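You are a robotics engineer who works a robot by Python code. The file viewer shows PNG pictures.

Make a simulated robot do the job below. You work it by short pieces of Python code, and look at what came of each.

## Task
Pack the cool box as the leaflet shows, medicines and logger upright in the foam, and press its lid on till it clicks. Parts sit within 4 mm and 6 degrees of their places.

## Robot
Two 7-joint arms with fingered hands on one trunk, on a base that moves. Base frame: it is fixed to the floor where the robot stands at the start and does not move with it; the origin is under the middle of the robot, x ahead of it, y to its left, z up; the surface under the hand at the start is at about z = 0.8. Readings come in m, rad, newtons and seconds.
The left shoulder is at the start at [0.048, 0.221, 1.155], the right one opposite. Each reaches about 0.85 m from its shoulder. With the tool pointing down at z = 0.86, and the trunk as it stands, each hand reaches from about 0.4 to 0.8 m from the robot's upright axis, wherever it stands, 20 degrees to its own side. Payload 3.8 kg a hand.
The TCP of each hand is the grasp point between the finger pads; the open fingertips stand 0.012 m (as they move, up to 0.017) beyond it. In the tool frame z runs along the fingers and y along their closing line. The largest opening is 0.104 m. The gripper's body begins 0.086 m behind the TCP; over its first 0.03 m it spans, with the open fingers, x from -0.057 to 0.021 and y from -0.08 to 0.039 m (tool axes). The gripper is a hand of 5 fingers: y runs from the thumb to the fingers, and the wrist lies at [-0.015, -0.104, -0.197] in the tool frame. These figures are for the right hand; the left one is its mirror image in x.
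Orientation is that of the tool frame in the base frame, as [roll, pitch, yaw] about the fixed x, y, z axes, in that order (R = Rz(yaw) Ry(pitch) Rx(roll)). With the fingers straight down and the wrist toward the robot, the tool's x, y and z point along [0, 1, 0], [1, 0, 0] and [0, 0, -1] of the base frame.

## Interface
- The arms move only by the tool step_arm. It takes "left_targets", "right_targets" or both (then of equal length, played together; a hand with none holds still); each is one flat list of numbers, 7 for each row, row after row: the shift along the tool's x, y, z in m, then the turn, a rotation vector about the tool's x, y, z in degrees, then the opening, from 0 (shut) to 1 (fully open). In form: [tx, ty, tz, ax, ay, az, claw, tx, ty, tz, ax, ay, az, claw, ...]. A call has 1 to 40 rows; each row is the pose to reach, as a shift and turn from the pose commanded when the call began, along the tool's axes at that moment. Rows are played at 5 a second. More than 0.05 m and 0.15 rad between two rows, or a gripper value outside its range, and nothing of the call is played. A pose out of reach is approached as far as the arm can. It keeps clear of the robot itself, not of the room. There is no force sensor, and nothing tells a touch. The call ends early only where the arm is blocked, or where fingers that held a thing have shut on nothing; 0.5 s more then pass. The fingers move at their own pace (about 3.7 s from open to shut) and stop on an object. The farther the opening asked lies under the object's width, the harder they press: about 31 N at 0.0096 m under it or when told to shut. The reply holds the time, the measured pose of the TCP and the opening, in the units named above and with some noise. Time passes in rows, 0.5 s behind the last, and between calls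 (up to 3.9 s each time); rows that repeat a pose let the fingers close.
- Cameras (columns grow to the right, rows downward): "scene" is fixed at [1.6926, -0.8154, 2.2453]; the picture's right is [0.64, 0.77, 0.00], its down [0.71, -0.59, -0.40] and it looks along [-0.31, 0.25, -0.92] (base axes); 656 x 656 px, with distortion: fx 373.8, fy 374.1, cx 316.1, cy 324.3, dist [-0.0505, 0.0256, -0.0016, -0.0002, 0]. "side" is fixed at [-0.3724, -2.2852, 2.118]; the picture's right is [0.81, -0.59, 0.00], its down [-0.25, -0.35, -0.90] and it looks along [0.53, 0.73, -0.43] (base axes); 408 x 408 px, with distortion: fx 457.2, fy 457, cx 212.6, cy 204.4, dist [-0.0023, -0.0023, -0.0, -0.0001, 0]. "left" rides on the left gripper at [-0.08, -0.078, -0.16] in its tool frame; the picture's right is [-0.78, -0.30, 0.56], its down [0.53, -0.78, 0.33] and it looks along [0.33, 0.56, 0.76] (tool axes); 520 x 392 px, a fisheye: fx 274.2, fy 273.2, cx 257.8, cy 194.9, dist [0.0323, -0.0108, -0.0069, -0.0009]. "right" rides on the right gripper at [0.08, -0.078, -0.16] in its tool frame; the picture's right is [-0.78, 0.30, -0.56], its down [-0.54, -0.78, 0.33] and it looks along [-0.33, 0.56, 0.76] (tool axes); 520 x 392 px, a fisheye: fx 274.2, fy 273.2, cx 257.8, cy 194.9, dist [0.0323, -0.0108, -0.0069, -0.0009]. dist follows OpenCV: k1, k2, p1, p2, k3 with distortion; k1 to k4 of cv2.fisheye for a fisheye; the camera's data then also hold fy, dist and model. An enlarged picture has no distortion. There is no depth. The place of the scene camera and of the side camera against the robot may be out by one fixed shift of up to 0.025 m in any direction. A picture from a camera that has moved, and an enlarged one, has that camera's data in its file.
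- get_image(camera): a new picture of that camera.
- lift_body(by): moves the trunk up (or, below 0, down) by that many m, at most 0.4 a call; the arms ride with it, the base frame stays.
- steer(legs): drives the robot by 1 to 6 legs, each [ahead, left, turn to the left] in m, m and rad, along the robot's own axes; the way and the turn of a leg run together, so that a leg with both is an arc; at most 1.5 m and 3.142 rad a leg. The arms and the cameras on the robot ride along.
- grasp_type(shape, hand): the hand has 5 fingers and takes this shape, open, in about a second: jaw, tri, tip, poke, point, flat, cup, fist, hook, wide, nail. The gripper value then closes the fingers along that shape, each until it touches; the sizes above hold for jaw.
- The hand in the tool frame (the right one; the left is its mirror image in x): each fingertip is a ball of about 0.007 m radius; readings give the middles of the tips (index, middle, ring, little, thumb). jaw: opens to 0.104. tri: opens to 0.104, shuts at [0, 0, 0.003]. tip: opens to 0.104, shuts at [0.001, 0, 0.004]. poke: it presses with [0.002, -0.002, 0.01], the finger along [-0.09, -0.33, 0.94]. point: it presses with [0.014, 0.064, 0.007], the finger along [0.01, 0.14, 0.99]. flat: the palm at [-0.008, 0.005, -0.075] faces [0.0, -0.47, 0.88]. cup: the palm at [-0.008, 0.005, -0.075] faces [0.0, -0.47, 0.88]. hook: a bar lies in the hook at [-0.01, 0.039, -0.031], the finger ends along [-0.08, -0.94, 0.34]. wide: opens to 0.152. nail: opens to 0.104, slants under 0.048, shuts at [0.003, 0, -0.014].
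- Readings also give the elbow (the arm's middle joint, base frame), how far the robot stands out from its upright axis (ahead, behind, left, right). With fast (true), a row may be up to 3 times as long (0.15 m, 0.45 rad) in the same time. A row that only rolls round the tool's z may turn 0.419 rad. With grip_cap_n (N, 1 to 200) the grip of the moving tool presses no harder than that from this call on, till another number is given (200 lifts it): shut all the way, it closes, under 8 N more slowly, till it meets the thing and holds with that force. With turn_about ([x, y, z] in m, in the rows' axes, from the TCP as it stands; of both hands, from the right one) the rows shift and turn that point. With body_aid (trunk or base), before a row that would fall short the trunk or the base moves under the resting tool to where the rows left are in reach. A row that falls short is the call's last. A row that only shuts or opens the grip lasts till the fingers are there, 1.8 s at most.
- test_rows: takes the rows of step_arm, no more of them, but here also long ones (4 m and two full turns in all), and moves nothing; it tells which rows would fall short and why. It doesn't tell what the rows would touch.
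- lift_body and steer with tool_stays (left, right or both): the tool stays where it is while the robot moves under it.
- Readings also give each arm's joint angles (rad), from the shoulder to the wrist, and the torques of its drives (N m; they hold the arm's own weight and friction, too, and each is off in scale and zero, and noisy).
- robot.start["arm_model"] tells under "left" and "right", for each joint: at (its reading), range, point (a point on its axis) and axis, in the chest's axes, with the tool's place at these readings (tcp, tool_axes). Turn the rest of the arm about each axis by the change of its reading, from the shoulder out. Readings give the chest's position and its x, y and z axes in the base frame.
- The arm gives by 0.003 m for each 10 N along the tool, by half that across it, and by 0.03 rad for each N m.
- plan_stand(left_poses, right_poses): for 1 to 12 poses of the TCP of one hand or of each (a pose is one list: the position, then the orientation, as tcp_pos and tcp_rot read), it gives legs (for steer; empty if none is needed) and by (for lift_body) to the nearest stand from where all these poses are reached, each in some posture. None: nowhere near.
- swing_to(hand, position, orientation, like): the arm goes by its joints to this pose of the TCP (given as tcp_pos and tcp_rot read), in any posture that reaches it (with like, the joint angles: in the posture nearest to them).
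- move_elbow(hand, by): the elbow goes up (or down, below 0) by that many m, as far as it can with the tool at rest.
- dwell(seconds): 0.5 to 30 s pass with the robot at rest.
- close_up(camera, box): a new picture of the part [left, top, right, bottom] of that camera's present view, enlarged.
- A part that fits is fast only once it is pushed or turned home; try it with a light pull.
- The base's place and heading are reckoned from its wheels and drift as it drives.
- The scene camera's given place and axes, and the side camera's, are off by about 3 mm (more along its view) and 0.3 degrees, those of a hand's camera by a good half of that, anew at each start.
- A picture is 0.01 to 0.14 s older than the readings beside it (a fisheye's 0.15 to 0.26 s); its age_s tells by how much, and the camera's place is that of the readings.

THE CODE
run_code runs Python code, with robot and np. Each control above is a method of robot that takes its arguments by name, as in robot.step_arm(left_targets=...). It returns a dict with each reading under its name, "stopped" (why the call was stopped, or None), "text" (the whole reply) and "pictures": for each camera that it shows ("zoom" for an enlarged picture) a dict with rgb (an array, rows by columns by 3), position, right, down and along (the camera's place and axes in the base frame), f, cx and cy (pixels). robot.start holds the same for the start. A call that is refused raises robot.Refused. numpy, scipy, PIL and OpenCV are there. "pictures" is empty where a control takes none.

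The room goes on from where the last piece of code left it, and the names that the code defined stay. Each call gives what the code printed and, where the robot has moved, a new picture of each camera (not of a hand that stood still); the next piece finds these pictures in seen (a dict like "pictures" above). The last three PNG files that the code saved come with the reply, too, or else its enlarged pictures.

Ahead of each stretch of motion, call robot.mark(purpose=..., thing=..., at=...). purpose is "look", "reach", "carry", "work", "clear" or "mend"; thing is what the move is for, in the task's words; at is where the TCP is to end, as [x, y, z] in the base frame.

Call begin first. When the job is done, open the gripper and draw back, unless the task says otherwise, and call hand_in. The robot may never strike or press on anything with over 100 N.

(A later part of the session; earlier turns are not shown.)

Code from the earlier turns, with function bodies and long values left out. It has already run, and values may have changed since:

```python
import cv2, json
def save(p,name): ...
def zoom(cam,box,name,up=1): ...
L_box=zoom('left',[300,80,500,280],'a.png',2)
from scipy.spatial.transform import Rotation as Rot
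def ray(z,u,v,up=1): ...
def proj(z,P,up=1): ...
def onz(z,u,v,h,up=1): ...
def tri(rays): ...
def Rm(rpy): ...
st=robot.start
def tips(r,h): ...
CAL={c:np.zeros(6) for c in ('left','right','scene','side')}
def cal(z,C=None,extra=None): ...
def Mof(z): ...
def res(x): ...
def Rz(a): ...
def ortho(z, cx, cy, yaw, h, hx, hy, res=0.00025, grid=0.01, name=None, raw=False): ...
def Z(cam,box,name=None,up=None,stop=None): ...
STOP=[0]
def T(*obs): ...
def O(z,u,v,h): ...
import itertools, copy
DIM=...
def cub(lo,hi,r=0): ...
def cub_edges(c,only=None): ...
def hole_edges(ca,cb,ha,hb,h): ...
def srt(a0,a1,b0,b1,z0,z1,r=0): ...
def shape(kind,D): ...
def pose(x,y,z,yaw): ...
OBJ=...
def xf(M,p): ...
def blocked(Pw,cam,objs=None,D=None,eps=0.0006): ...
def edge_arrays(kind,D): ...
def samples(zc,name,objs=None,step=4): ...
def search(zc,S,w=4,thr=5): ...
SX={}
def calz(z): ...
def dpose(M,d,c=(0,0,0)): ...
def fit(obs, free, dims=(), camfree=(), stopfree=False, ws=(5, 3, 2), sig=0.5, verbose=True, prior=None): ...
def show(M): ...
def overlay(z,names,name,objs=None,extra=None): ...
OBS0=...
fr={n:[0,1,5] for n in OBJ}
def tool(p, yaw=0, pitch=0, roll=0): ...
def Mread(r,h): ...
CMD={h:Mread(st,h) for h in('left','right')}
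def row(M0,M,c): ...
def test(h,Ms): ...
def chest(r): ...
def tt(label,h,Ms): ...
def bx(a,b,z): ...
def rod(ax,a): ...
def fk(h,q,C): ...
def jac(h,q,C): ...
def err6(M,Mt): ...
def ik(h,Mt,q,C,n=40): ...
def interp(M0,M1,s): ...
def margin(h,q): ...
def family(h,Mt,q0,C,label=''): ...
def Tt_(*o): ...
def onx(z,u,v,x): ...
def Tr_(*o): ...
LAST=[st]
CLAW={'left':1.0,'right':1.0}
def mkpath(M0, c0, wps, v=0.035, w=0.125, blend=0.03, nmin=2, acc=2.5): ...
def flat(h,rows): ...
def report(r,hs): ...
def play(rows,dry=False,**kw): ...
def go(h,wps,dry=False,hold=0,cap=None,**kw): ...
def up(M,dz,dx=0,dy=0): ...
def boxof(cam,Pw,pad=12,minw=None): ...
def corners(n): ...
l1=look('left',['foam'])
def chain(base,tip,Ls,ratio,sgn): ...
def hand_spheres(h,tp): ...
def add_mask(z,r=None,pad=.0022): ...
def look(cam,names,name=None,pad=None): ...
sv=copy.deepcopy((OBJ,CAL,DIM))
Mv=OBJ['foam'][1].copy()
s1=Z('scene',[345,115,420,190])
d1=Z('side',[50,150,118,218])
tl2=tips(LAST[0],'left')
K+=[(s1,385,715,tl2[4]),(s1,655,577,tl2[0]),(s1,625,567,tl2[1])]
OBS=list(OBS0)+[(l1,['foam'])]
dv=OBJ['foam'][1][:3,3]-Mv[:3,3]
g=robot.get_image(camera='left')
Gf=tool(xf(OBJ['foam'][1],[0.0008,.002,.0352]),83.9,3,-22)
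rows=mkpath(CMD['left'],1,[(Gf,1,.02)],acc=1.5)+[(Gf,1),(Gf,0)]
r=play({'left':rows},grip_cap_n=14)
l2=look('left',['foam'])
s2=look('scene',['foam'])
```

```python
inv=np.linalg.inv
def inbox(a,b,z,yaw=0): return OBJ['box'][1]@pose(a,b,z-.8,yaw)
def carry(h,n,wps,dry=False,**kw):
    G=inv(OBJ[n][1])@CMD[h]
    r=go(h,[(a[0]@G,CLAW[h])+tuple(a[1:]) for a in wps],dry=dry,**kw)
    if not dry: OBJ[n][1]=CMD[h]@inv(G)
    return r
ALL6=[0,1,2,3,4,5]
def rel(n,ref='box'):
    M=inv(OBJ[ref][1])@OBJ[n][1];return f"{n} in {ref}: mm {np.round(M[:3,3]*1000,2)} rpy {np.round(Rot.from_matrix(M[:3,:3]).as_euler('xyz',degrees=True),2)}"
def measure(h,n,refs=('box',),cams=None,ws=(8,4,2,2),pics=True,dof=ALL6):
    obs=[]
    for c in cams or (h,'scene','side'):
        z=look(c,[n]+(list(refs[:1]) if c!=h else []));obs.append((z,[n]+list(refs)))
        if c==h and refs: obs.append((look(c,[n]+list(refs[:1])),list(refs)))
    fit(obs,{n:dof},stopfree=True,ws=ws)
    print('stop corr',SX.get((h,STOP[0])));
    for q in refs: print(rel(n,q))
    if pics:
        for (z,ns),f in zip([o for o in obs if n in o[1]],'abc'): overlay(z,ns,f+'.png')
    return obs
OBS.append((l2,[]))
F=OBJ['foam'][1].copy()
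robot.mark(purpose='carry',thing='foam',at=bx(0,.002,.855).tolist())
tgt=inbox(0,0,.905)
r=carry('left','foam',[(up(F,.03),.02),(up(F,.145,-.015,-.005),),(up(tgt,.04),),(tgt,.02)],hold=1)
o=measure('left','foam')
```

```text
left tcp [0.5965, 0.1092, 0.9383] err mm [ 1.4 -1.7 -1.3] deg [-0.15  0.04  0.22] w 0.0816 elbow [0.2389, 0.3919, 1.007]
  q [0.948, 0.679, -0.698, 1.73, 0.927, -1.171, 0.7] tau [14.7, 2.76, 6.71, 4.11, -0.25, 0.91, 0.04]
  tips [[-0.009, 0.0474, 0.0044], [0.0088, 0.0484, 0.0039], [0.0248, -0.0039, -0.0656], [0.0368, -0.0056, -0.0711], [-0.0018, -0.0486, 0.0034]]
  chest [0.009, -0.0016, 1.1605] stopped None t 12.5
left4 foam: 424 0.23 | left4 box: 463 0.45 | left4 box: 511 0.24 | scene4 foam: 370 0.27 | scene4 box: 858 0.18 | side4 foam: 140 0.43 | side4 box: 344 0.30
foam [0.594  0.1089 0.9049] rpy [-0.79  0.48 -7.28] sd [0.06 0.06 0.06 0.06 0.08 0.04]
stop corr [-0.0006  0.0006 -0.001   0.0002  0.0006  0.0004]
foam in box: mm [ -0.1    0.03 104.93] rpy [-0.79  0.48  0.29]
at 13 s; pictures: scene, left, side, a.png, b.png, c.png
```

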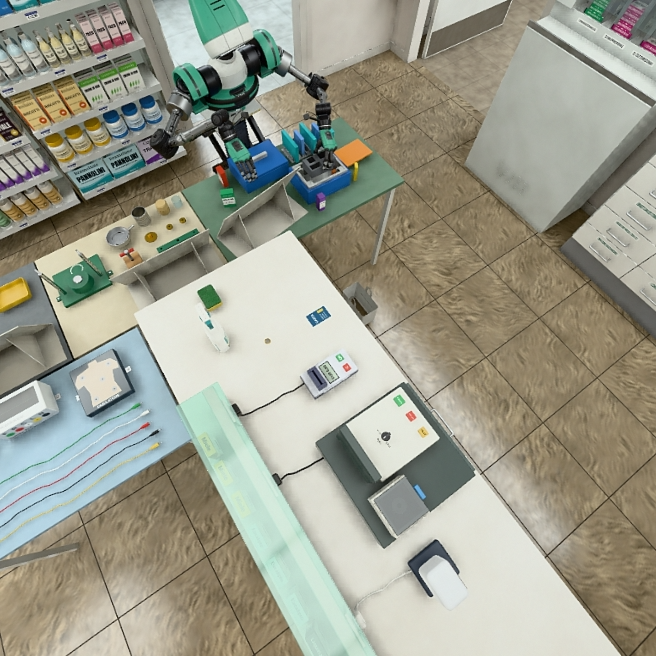

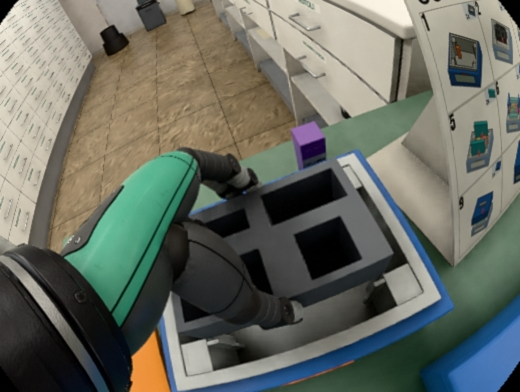

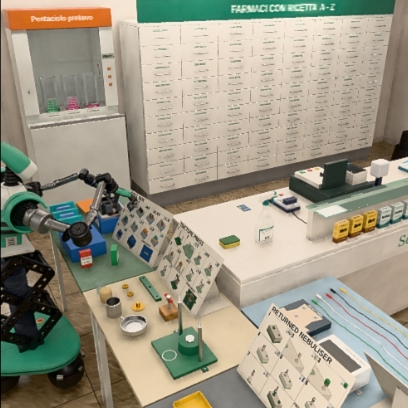

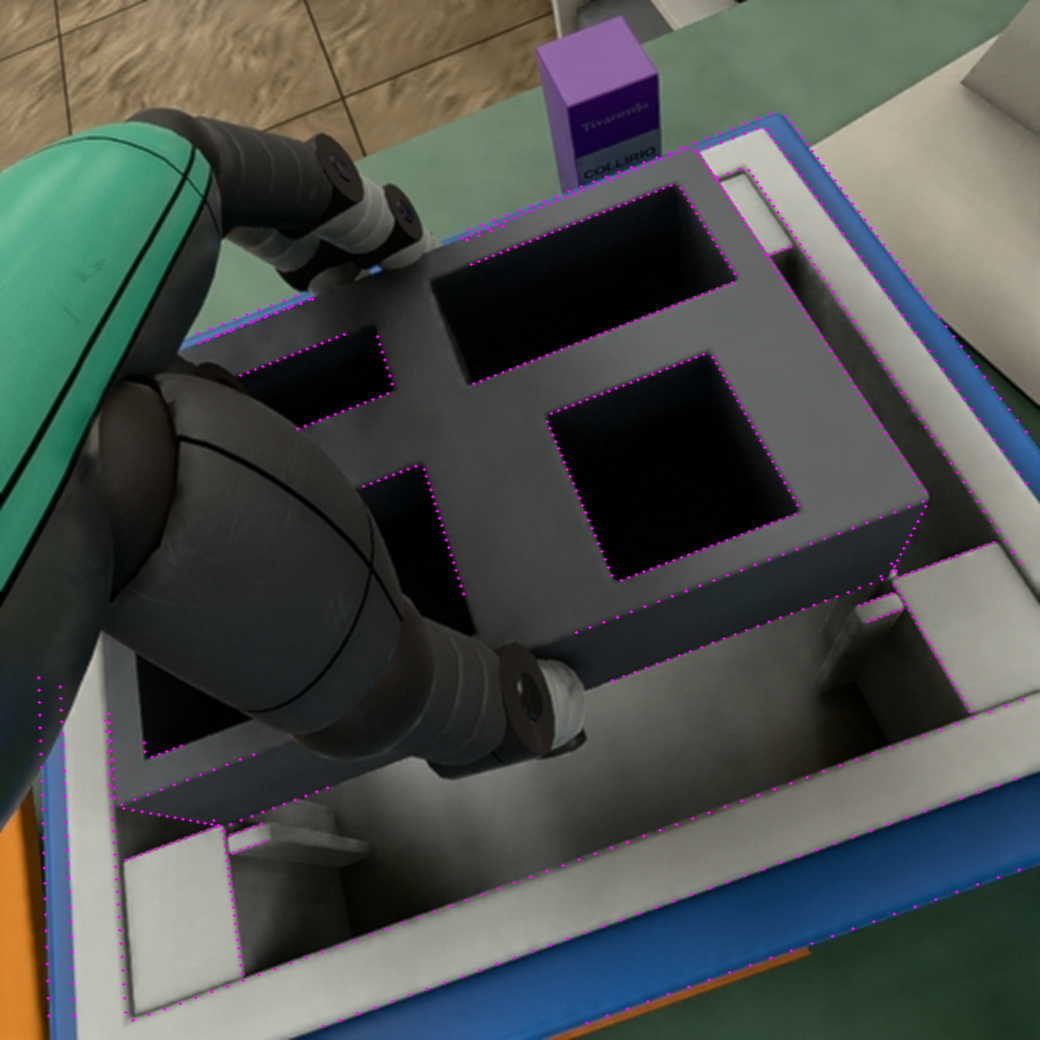

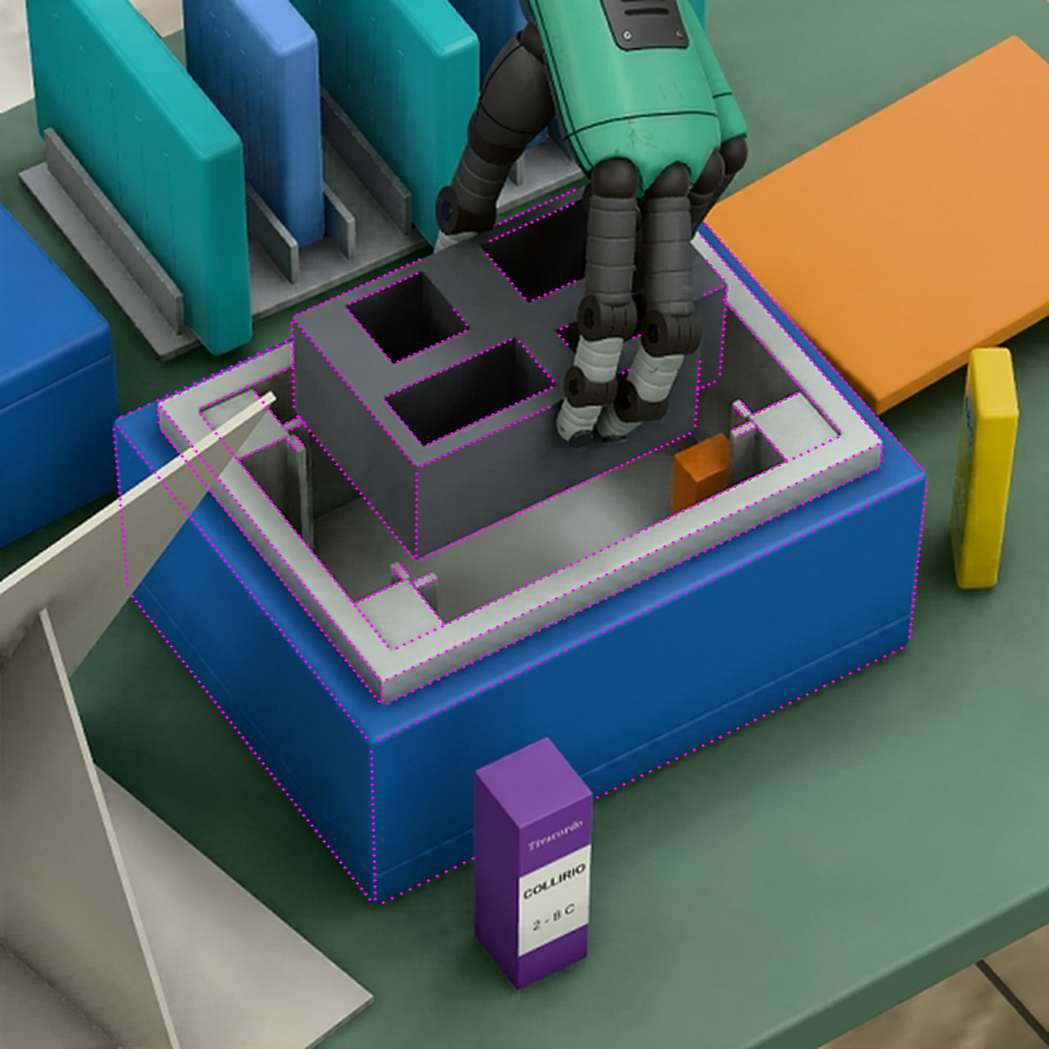

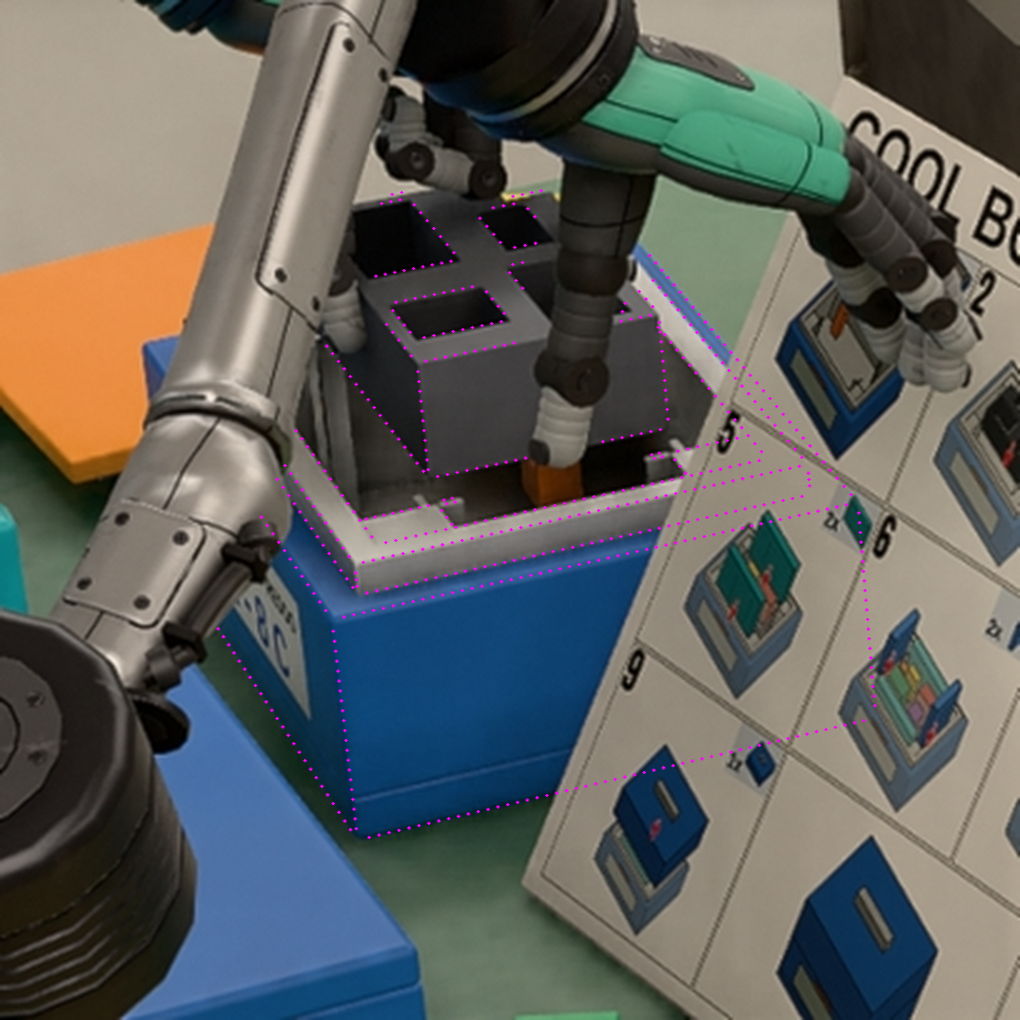

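```python
_shape=shape
def shape(kind,D):
    if kind=='leaf': return [cub([-.0025,0,0],[.0025,.421,.302])],[]
    return _shape(kind,D)
bl,tl_,br=np.array([.5146,-.0700,.805]),np.array([.6638,-.059,1.0644]),np.array([.548,-.4893,.805])
ey=(br-bl)/np.linalg.norm(br-bl);ez=tl_-bl;ez-=ey*(ez@ey);ez/=np.linalg.norm(ez)
Ml=np.eye(4);Ml[:3,:3]=np.stack([np.cross(ey,ez),ey,ez],1);Ml[:3,3]=bl-ey*.001
OBJ['leaf']=['leaf',Ml]
OBS=[a for a in OBS if a[1]]
for z,_ in o: z['objs']=copy.deepcopy(OBJ)
OBSB=[(z,['box']) for z,ns in OBS+o if 'box' in ns]
for z,_ in OBS: z['objs']['leaf']=OBJ['leaf']
r=carry('left','foam',[(inbox(0,0,.902),.008),(inbox(0,0,.885),.01)],acc=1.5)
o=measure('left','foam',cams=('left','scene'))
```

```text
left tcp [0.594, 0.1105, 0.9197] err mm [-0.8  0.1 -0. ] deg [ 0.02  0.01 -0.04] w 0.0812 elbow [0.2315, 0.3893, 0.9996]
  q [0.915, 0.679, -0.712, 1.726, 0.899, -1.129, 0.682] tau [15.49, 1.68, 6.37, 4.14, -0.25, 0.83, 0.01]
  tips [[-0.0091, 0.0482, 0.0043], [0.0088, 0.0484, 0.0039], [0.0248, -0.0039, -0.0656], [0.0368, -0.0056, -0.0711], [0.0007, -0.0487, 0.0033]]
  chest [0.009, -0.0016, 1.1605] stopped None t 13.7
left5 foam: 420 0.19 | left5 box: 467 0.22 | left5 box: 529 0.19 | scene5 foam: 350 0.18 | scene5 box: 892 0.19
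foam [0.5941 0.1088 0.885 ] rpy [-0.49  0.06 -8.13] sd [0.07 0.06 0.06 0.06 0.08 0.04]
stop corr [ 0.0007  0.0011 -0.0006 -0.0011  0.0013  0.0003]
foam in box: mm [ 0.01 -0.07 85.  ] rpy [-0.49  0.06 -0.55]
at 14 s; pictures: scene, left, side, a.png, b.png
```

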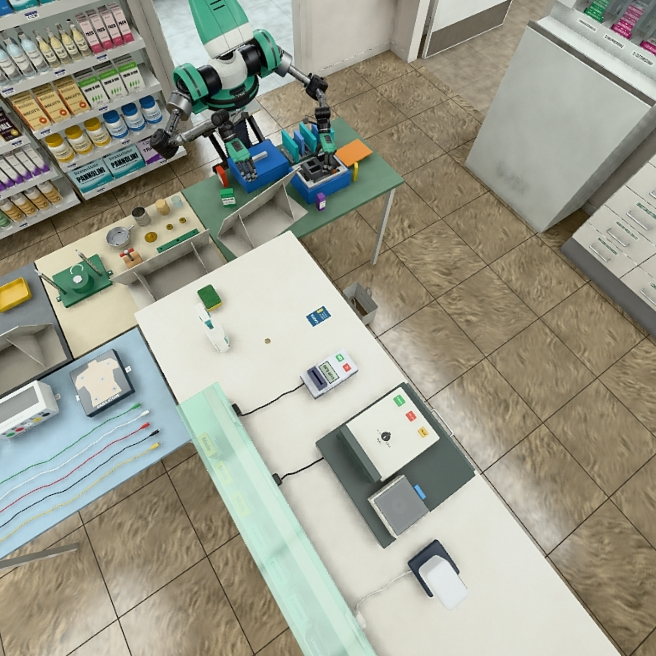

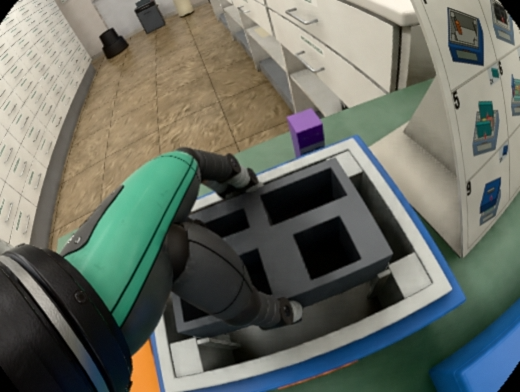

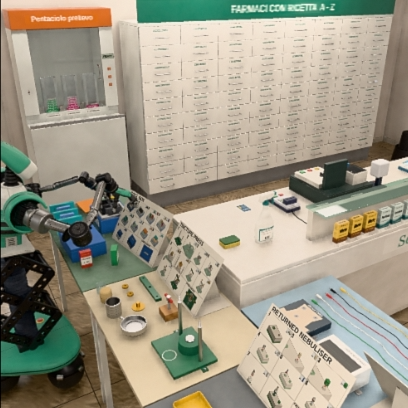

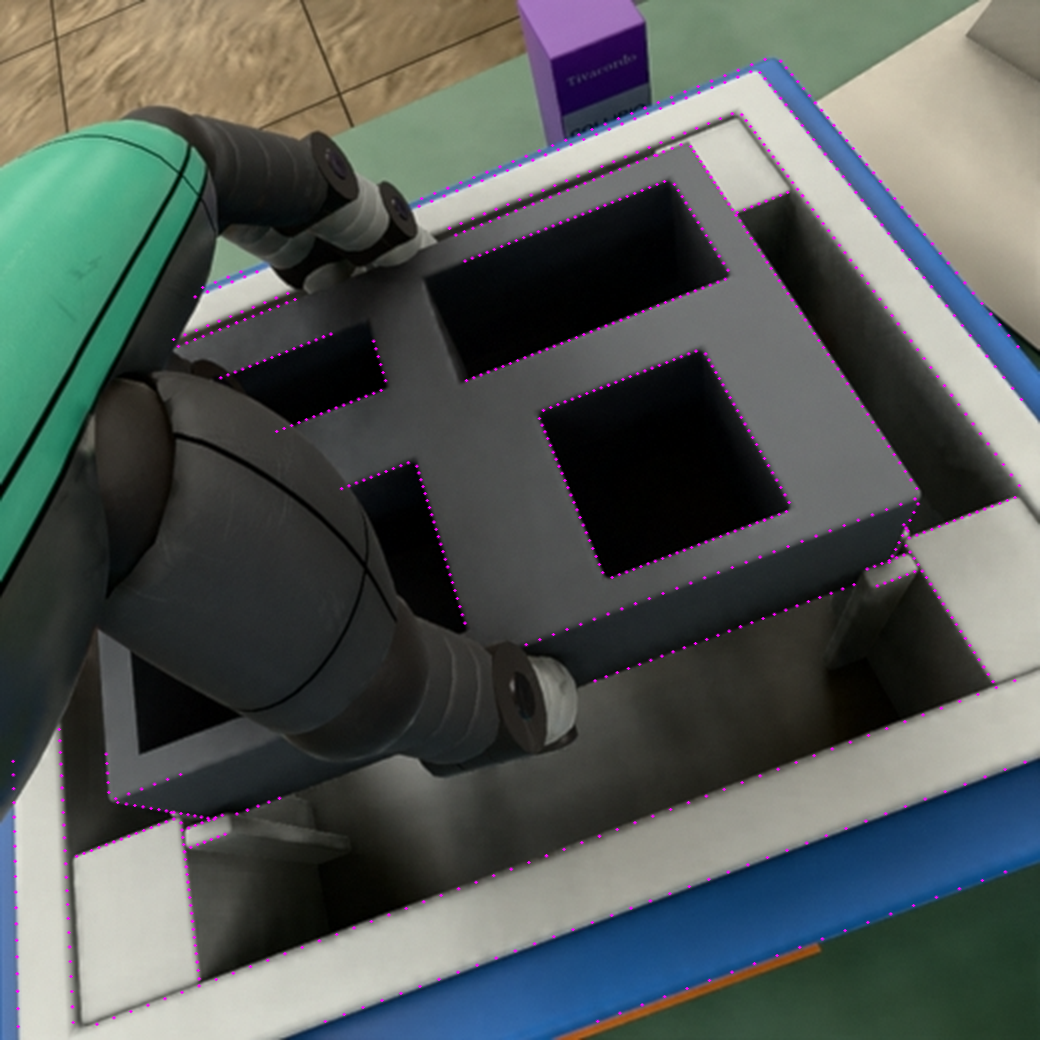

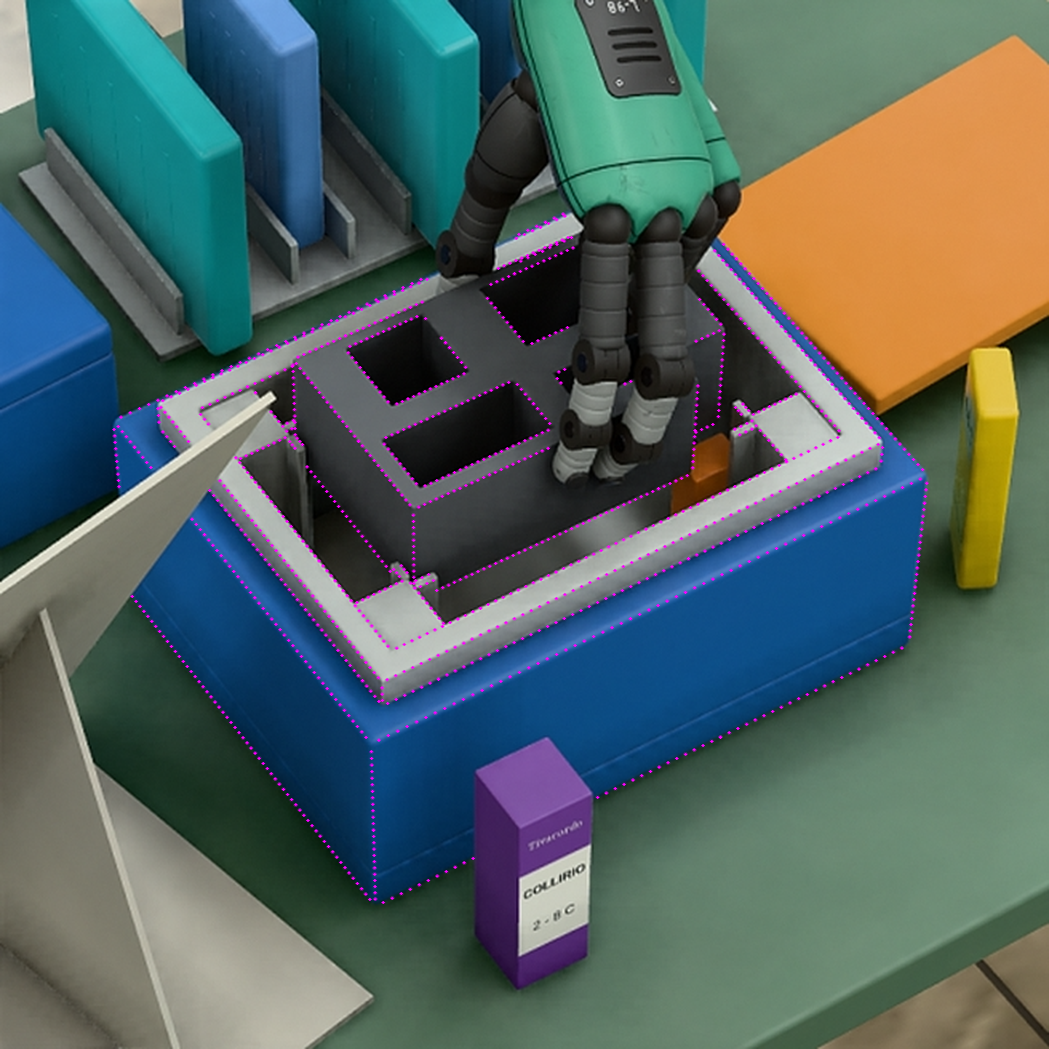

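```python
r=carry('left','foam',[(inbox(0,0,.874),.008),(inbox(0,0,.8195),.015)],acc=1.5)
o=measure('left','foam',cams=('left','scene'))
```

```text
left tcp [0.5951, 0.1105, 0.8543] err mm [0.4 0.3 0.1] deg [-0.04 -0.2  -0.15] w 0.0812 elbow [0.2169, 0.3845, 0.9786]
  q [0.813, 0.663, -0.745, 1.669, 0.822, -0.995, 0.665] tau [14.54, 2.13, 6.17, 4.53, -0.12, 0.64, -0.02]
  tips [[-0.0091, 0.0482, 0.0043], [0.0088, 0.0484, 0.0039], [0.0248, -0.0039, -0.0656], [0.0368, -0.0056, -0.0711], [0.0007, -0.0487, 0.0033]]
  chest [0.0088, -0.0016, 1.1605] stopped None t 15.4
left6 foam: 372 0.21 | left6 box: 230 0.25 | left6 box: 411 0.23 | scene6 foam: 187 0.20 | scene6 box: 833 0.21
foam [0.5951 0.109  0.8212] rpy [ 0.19 -0.4  -7.82] sd [0.1  0.08 0.07 0.09 0.12 0.06]
stop corr [ 0.0006 -0.0004 -0.0019  0.0012  0.0003 -0.0014]
foam in box: mm [ 0.95  0.21 21.2 ] rpy [ 0.19 -0.4  -0.25]
at 15 s; pictures: scene, left, side, a.png, b.png
```

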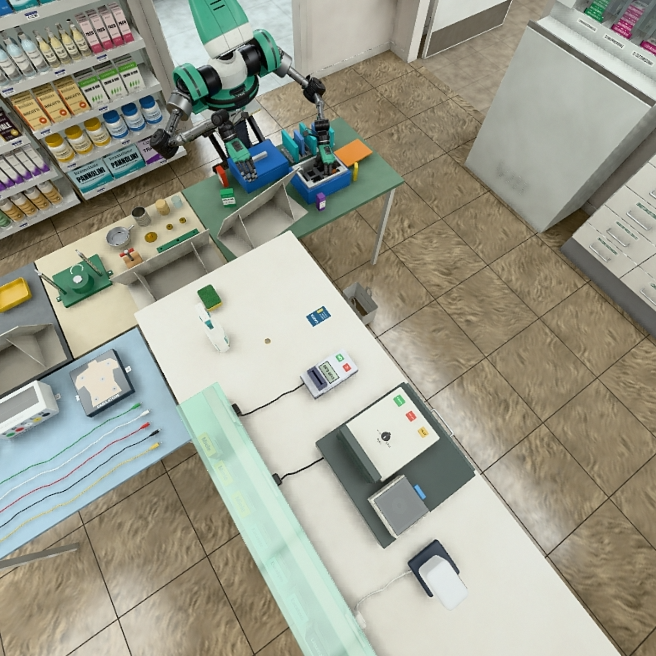

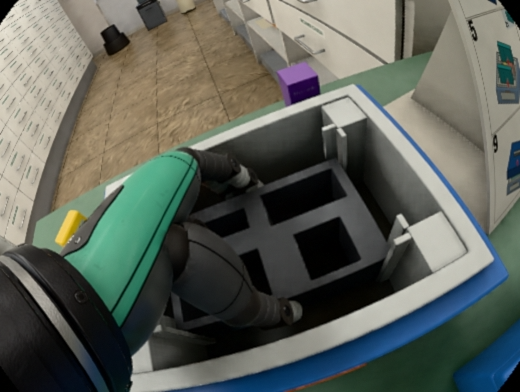

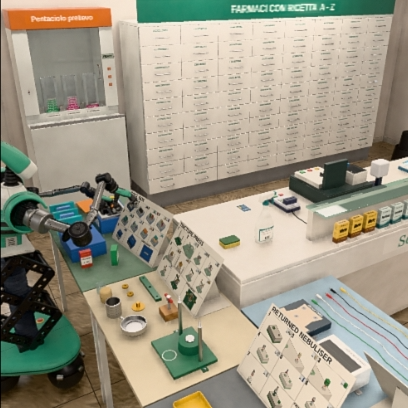

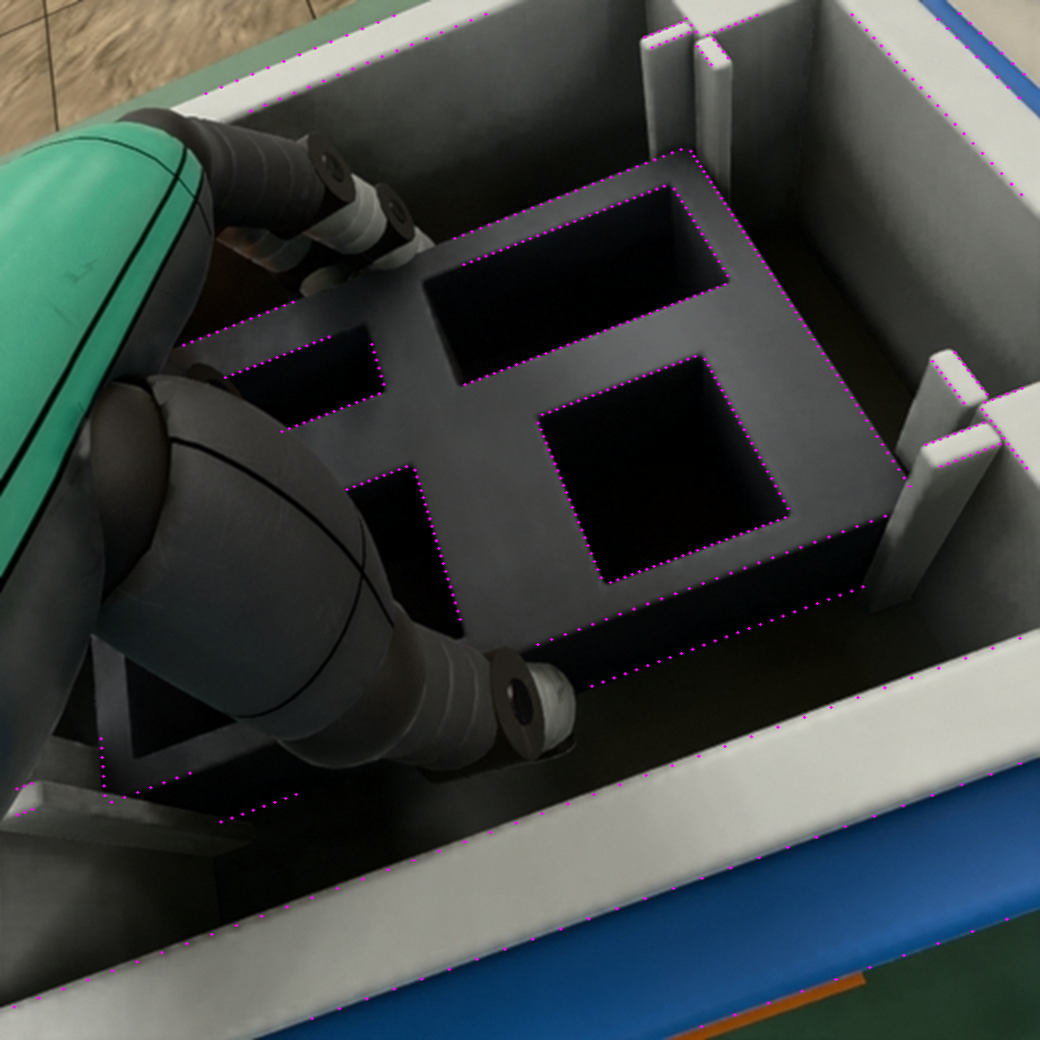

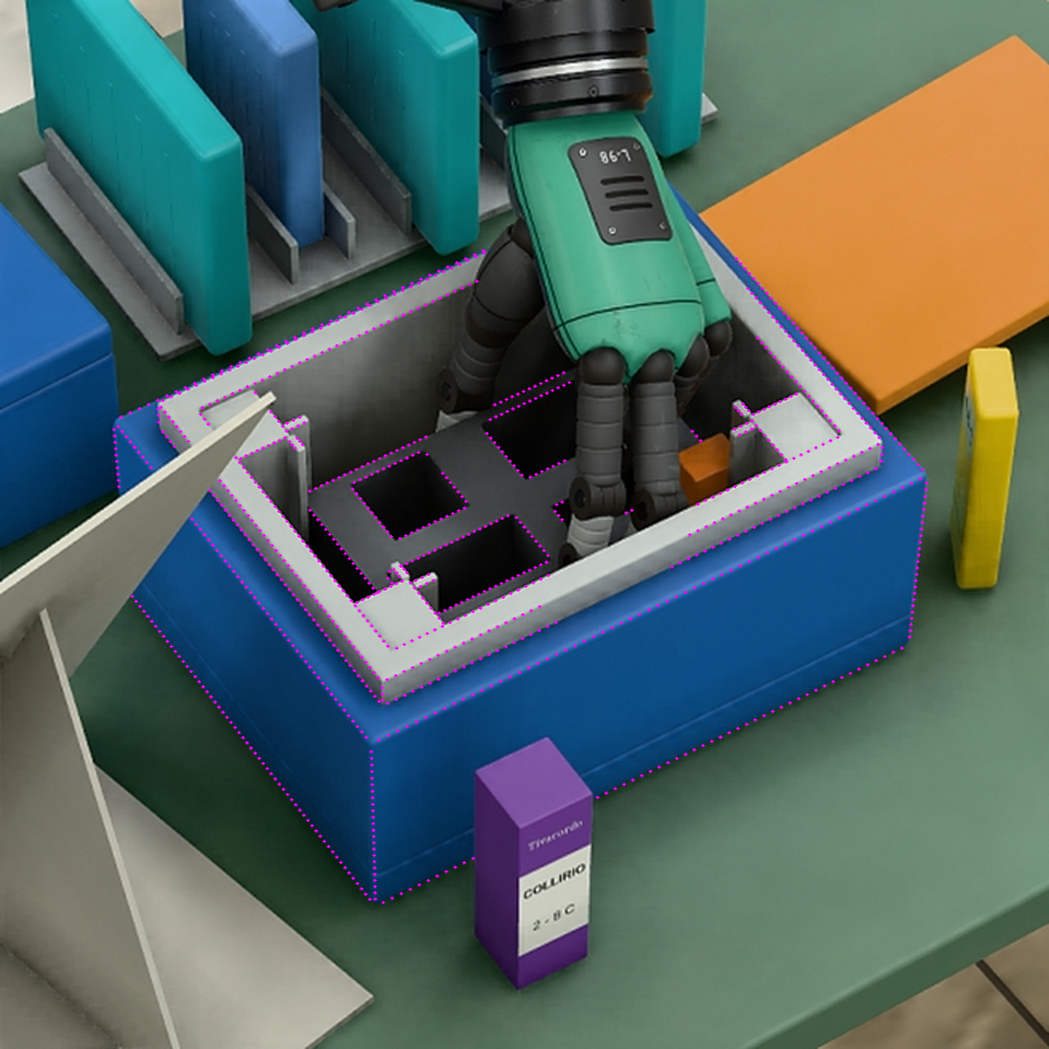

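```python
def release(h,claw,wps,M=None,hold=1,**kw):
    M=CMD[h] if M is None else M
    rows=([(M,CLAW[h])] if M is not CMD[h] else [])+[(M,claw)]*(1+hold)+mkpath(M,claw,wps,**kw)
    return play({h:rows})
Wl=tool([.55,.35,1.0],-25,0,-15)
robot.mark(purpose='clear',thing='foam',at=Wl[:3,3].tolist())
M=up(CMD['left'],-.0012,-.0009,0)
r=release('left',.885,[(up(M,.085),.885,.025),(up(M,.12,0,.01),.8),(Wl,.5)],M=M)
OBJ['foam'][1]=inbox(0,0,.82)
obs=[(look(c,['box']),['box','foam']) for c in('left','scene','right')]
fit(obs,{'foam':ALL6,'box':[0,1,5]},stopfree=True,ws=(6,3,2));print(rel('foam'))
overlay(obs[0][0],['box','foam'],'a.png');overlay(obs[1][0],['box','foam'],'b.png')
```

```text
left tcp [0.5512, 0.349, 0.9999] err mm [ 1.2 -1.  -0.1] deg [0.02 0.21 0.09] w 0.0478 elbow [0.1769, 0.4697, 1.0694]
  q [0.946, 1.07, -0.422, 1.503, 1.553, -1.396, -0.152] tau [13.55, 6.7, 6.64, 2.83, 0.33, 0.51, 0.07]
  tips [[-0.009, 0.0327, 0.0035], [0.0092, 0.0295, 0.0039], [0.0252, -0.007, -0.0559], [0.0371, -0.0092, -0.0628], [-0.0005, -0.0301, 0.0026]]
  chest [0.0089, -0.0003, 1.1591] stopped None t 20.1
left7 box: 889 0.20 | left7 foam: 274 0.14 | scene7 box: 1043 0.18 | scene7 foam: 300 0.15 | right7 box: 654 0.19 | right7 foam: 322 0.14
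foam [0.5935 0.1093 0.82  ] rpy [ 0.06  0.01 -7.75] sd [0.1  0.07 0.07 0.07 0.1  0.06]
box [0.5941 0.1089 0.8   ] rpy [ 0.    0.   -7.63] sd [0.05 0.04 0.03]
foam in box: mm [-0.65  0.33 19.97] rpy [ 0.06  0.01 -0.12]
at 20 s; pictures: scene, left, side, a.png, b.png
```

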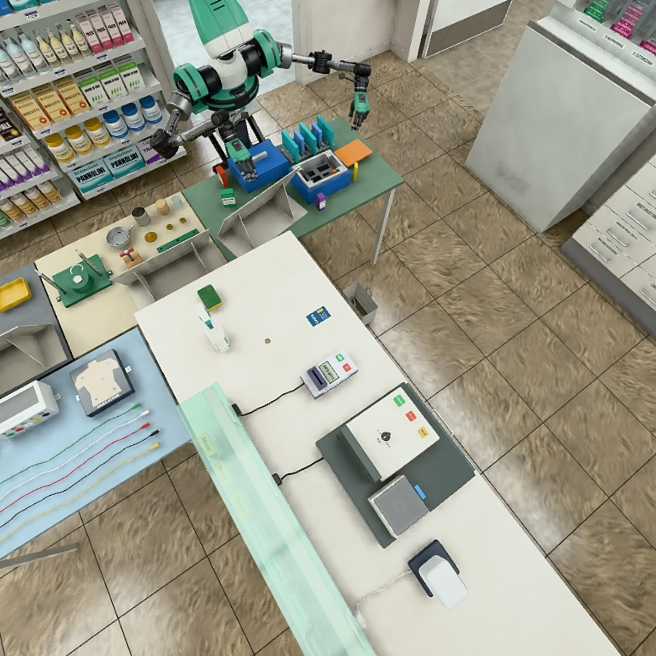

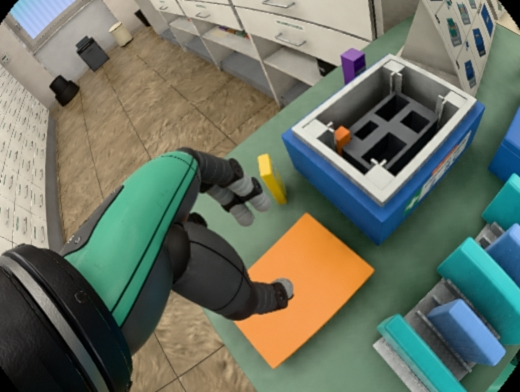

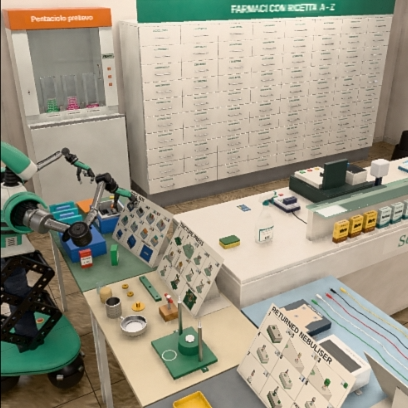

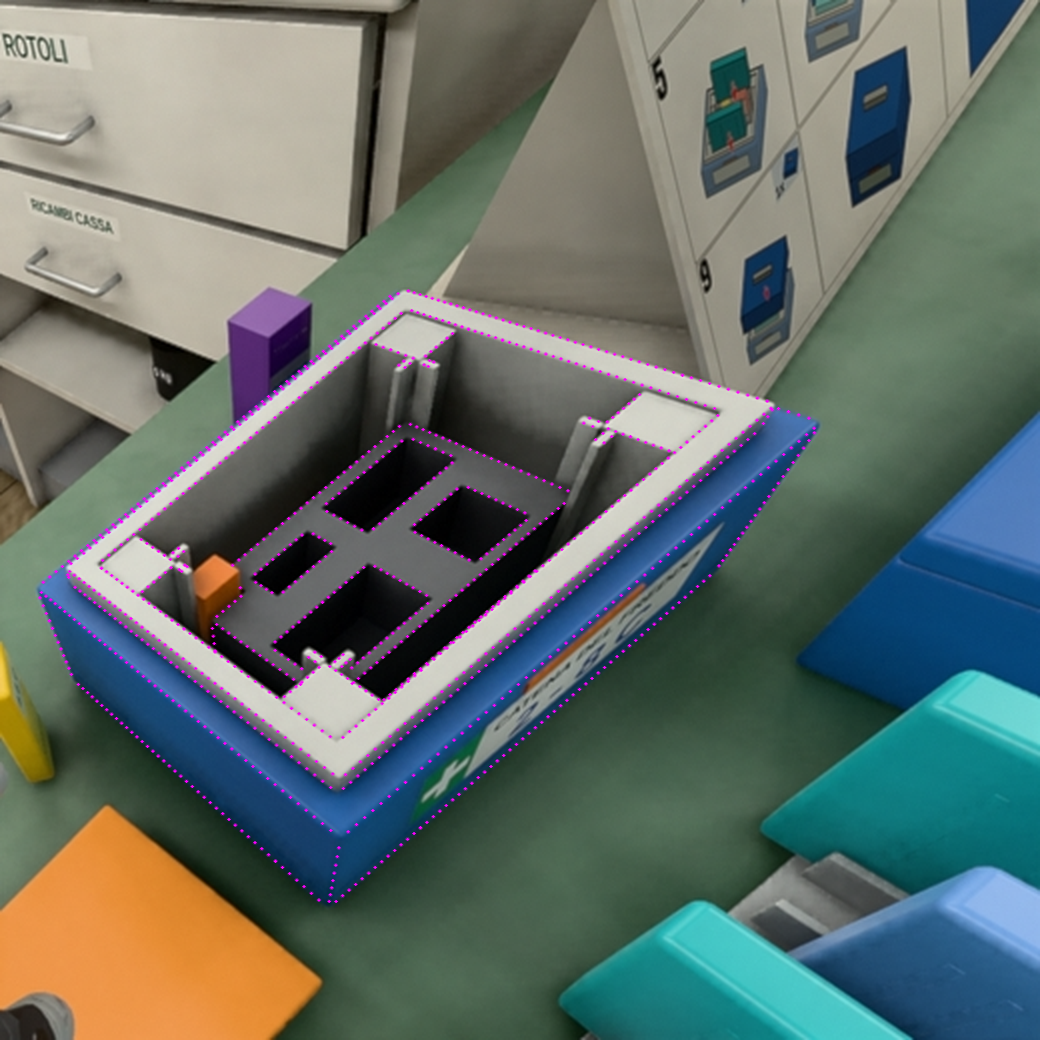

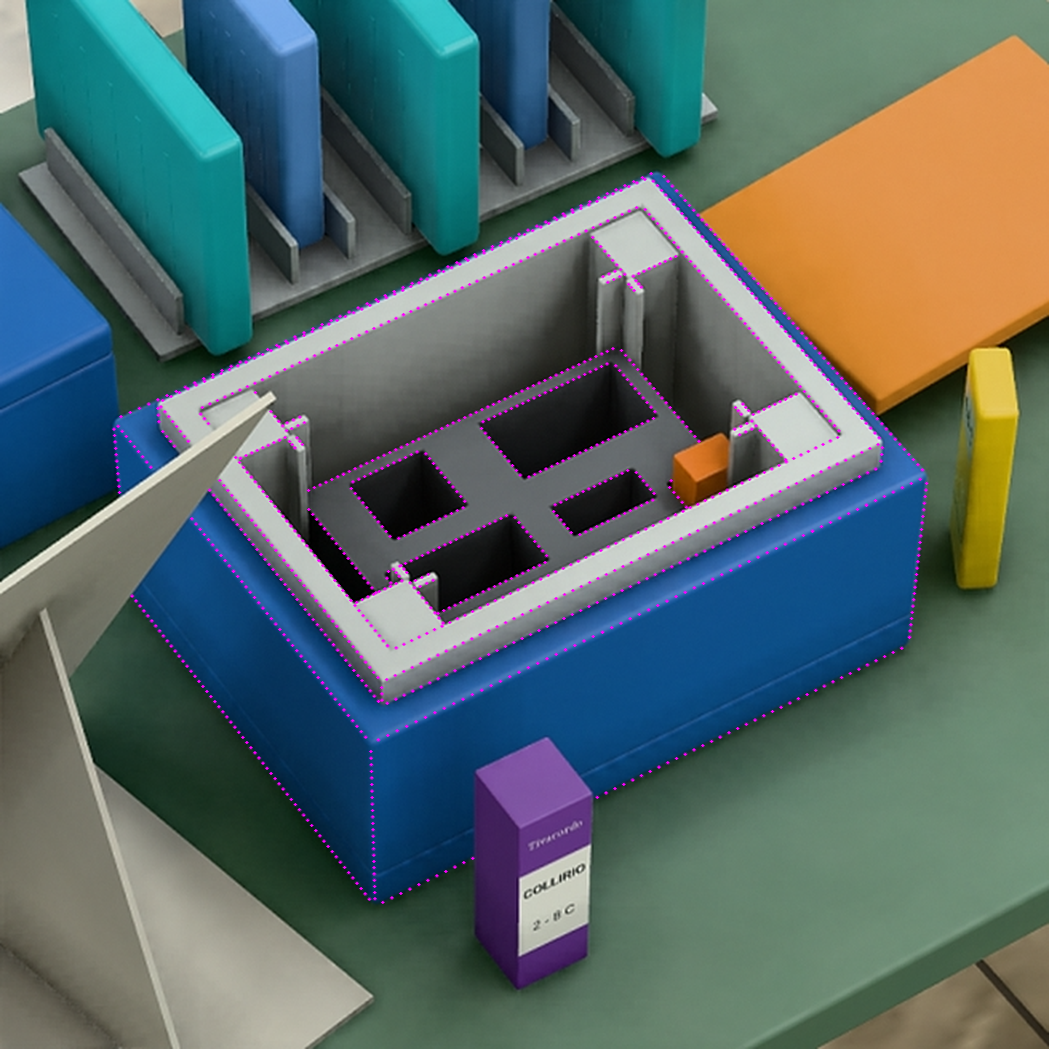

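```python
DIM['fl']=.020
for z,ns in obs: z['objs']=copy.deepcopy(OBJ)
OBSB+=[(z,['box']) for z,ns in obs]
def yawof(M): return np.degrees(np.arctan2(M[1,0],M[0,0]))
Gg=tool(xf(OBJ['green'][1],[0,0,.080]),yawof(OBJ['green'][1]))
robot.mark(purpose='reach',thing='green medicine carton (insulin)',at=Gg[:3,3].tolist())
r=robot.grasp_type(shape='tri',hand='right');STOP[0]+=1;LAST[0]=r
r=go('right',[(up(Gg,.09),.6),(up(Gg,.035),.56,.025)])
z=look('right',['green'],pad=25);G0=OBJ['green'][1].copy()
fit([(z,['green'])],{'green':[0,1,2,5]},ws=(10,5,2));print(show(G0));overlay(z,['green'],'a.png',extra=tips(r,'right'))
Gv=OBJ['green'][1].copy();OBJ['green'][1]=G0
zs=add_mask(Z('scene',[190,140,262,212]));overlay(zs,['green'],'b.png',extra=tips(r,'right'))
zd=add_mask(Z('side',[70,215,138,283]));overlay(zd,['green'],'c.png',extra=tips(r,'right'))
```

```text
right tcp [0.4176, -0.3259, 0.9151] err mm [-0.2 -1.6  0.1] deg [-0.12  0.24  0.13] w 0.0583 elbow [0.082, -0.5115, 1.1412]
  q [0.82, 1.534, -0.833, 2.395, -2.34, 1.396, -1.679] tau [8.04, 6.35, 6.79, 0.3, -1.0, -0.23, 0.1]
  tips [[0.0078, 0.0358, 0.0039], [-0.0084, 0.0361, 0.0037], [-0.0243, -0.0076, -0.0546], [-0.0359, -0.0086, -0.062], [-0.0003, -0.0368, 0.0036]]
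  chest [0.0088, -0.0003, 1.1592] stopped None t 23.9
right9 green: 273 0.32
green [ 0.4184 -0.3265  0.8007] rpy [  0.     0.   -30.18] sd [0.05 0.13 0.25 0.12]
[ 0.4178 -0.3243  0.8   ] rpy [  0.     0.   -30.32]
at 24 s; pictures: scene, right, left, side, a.png, b.png, c.png
```

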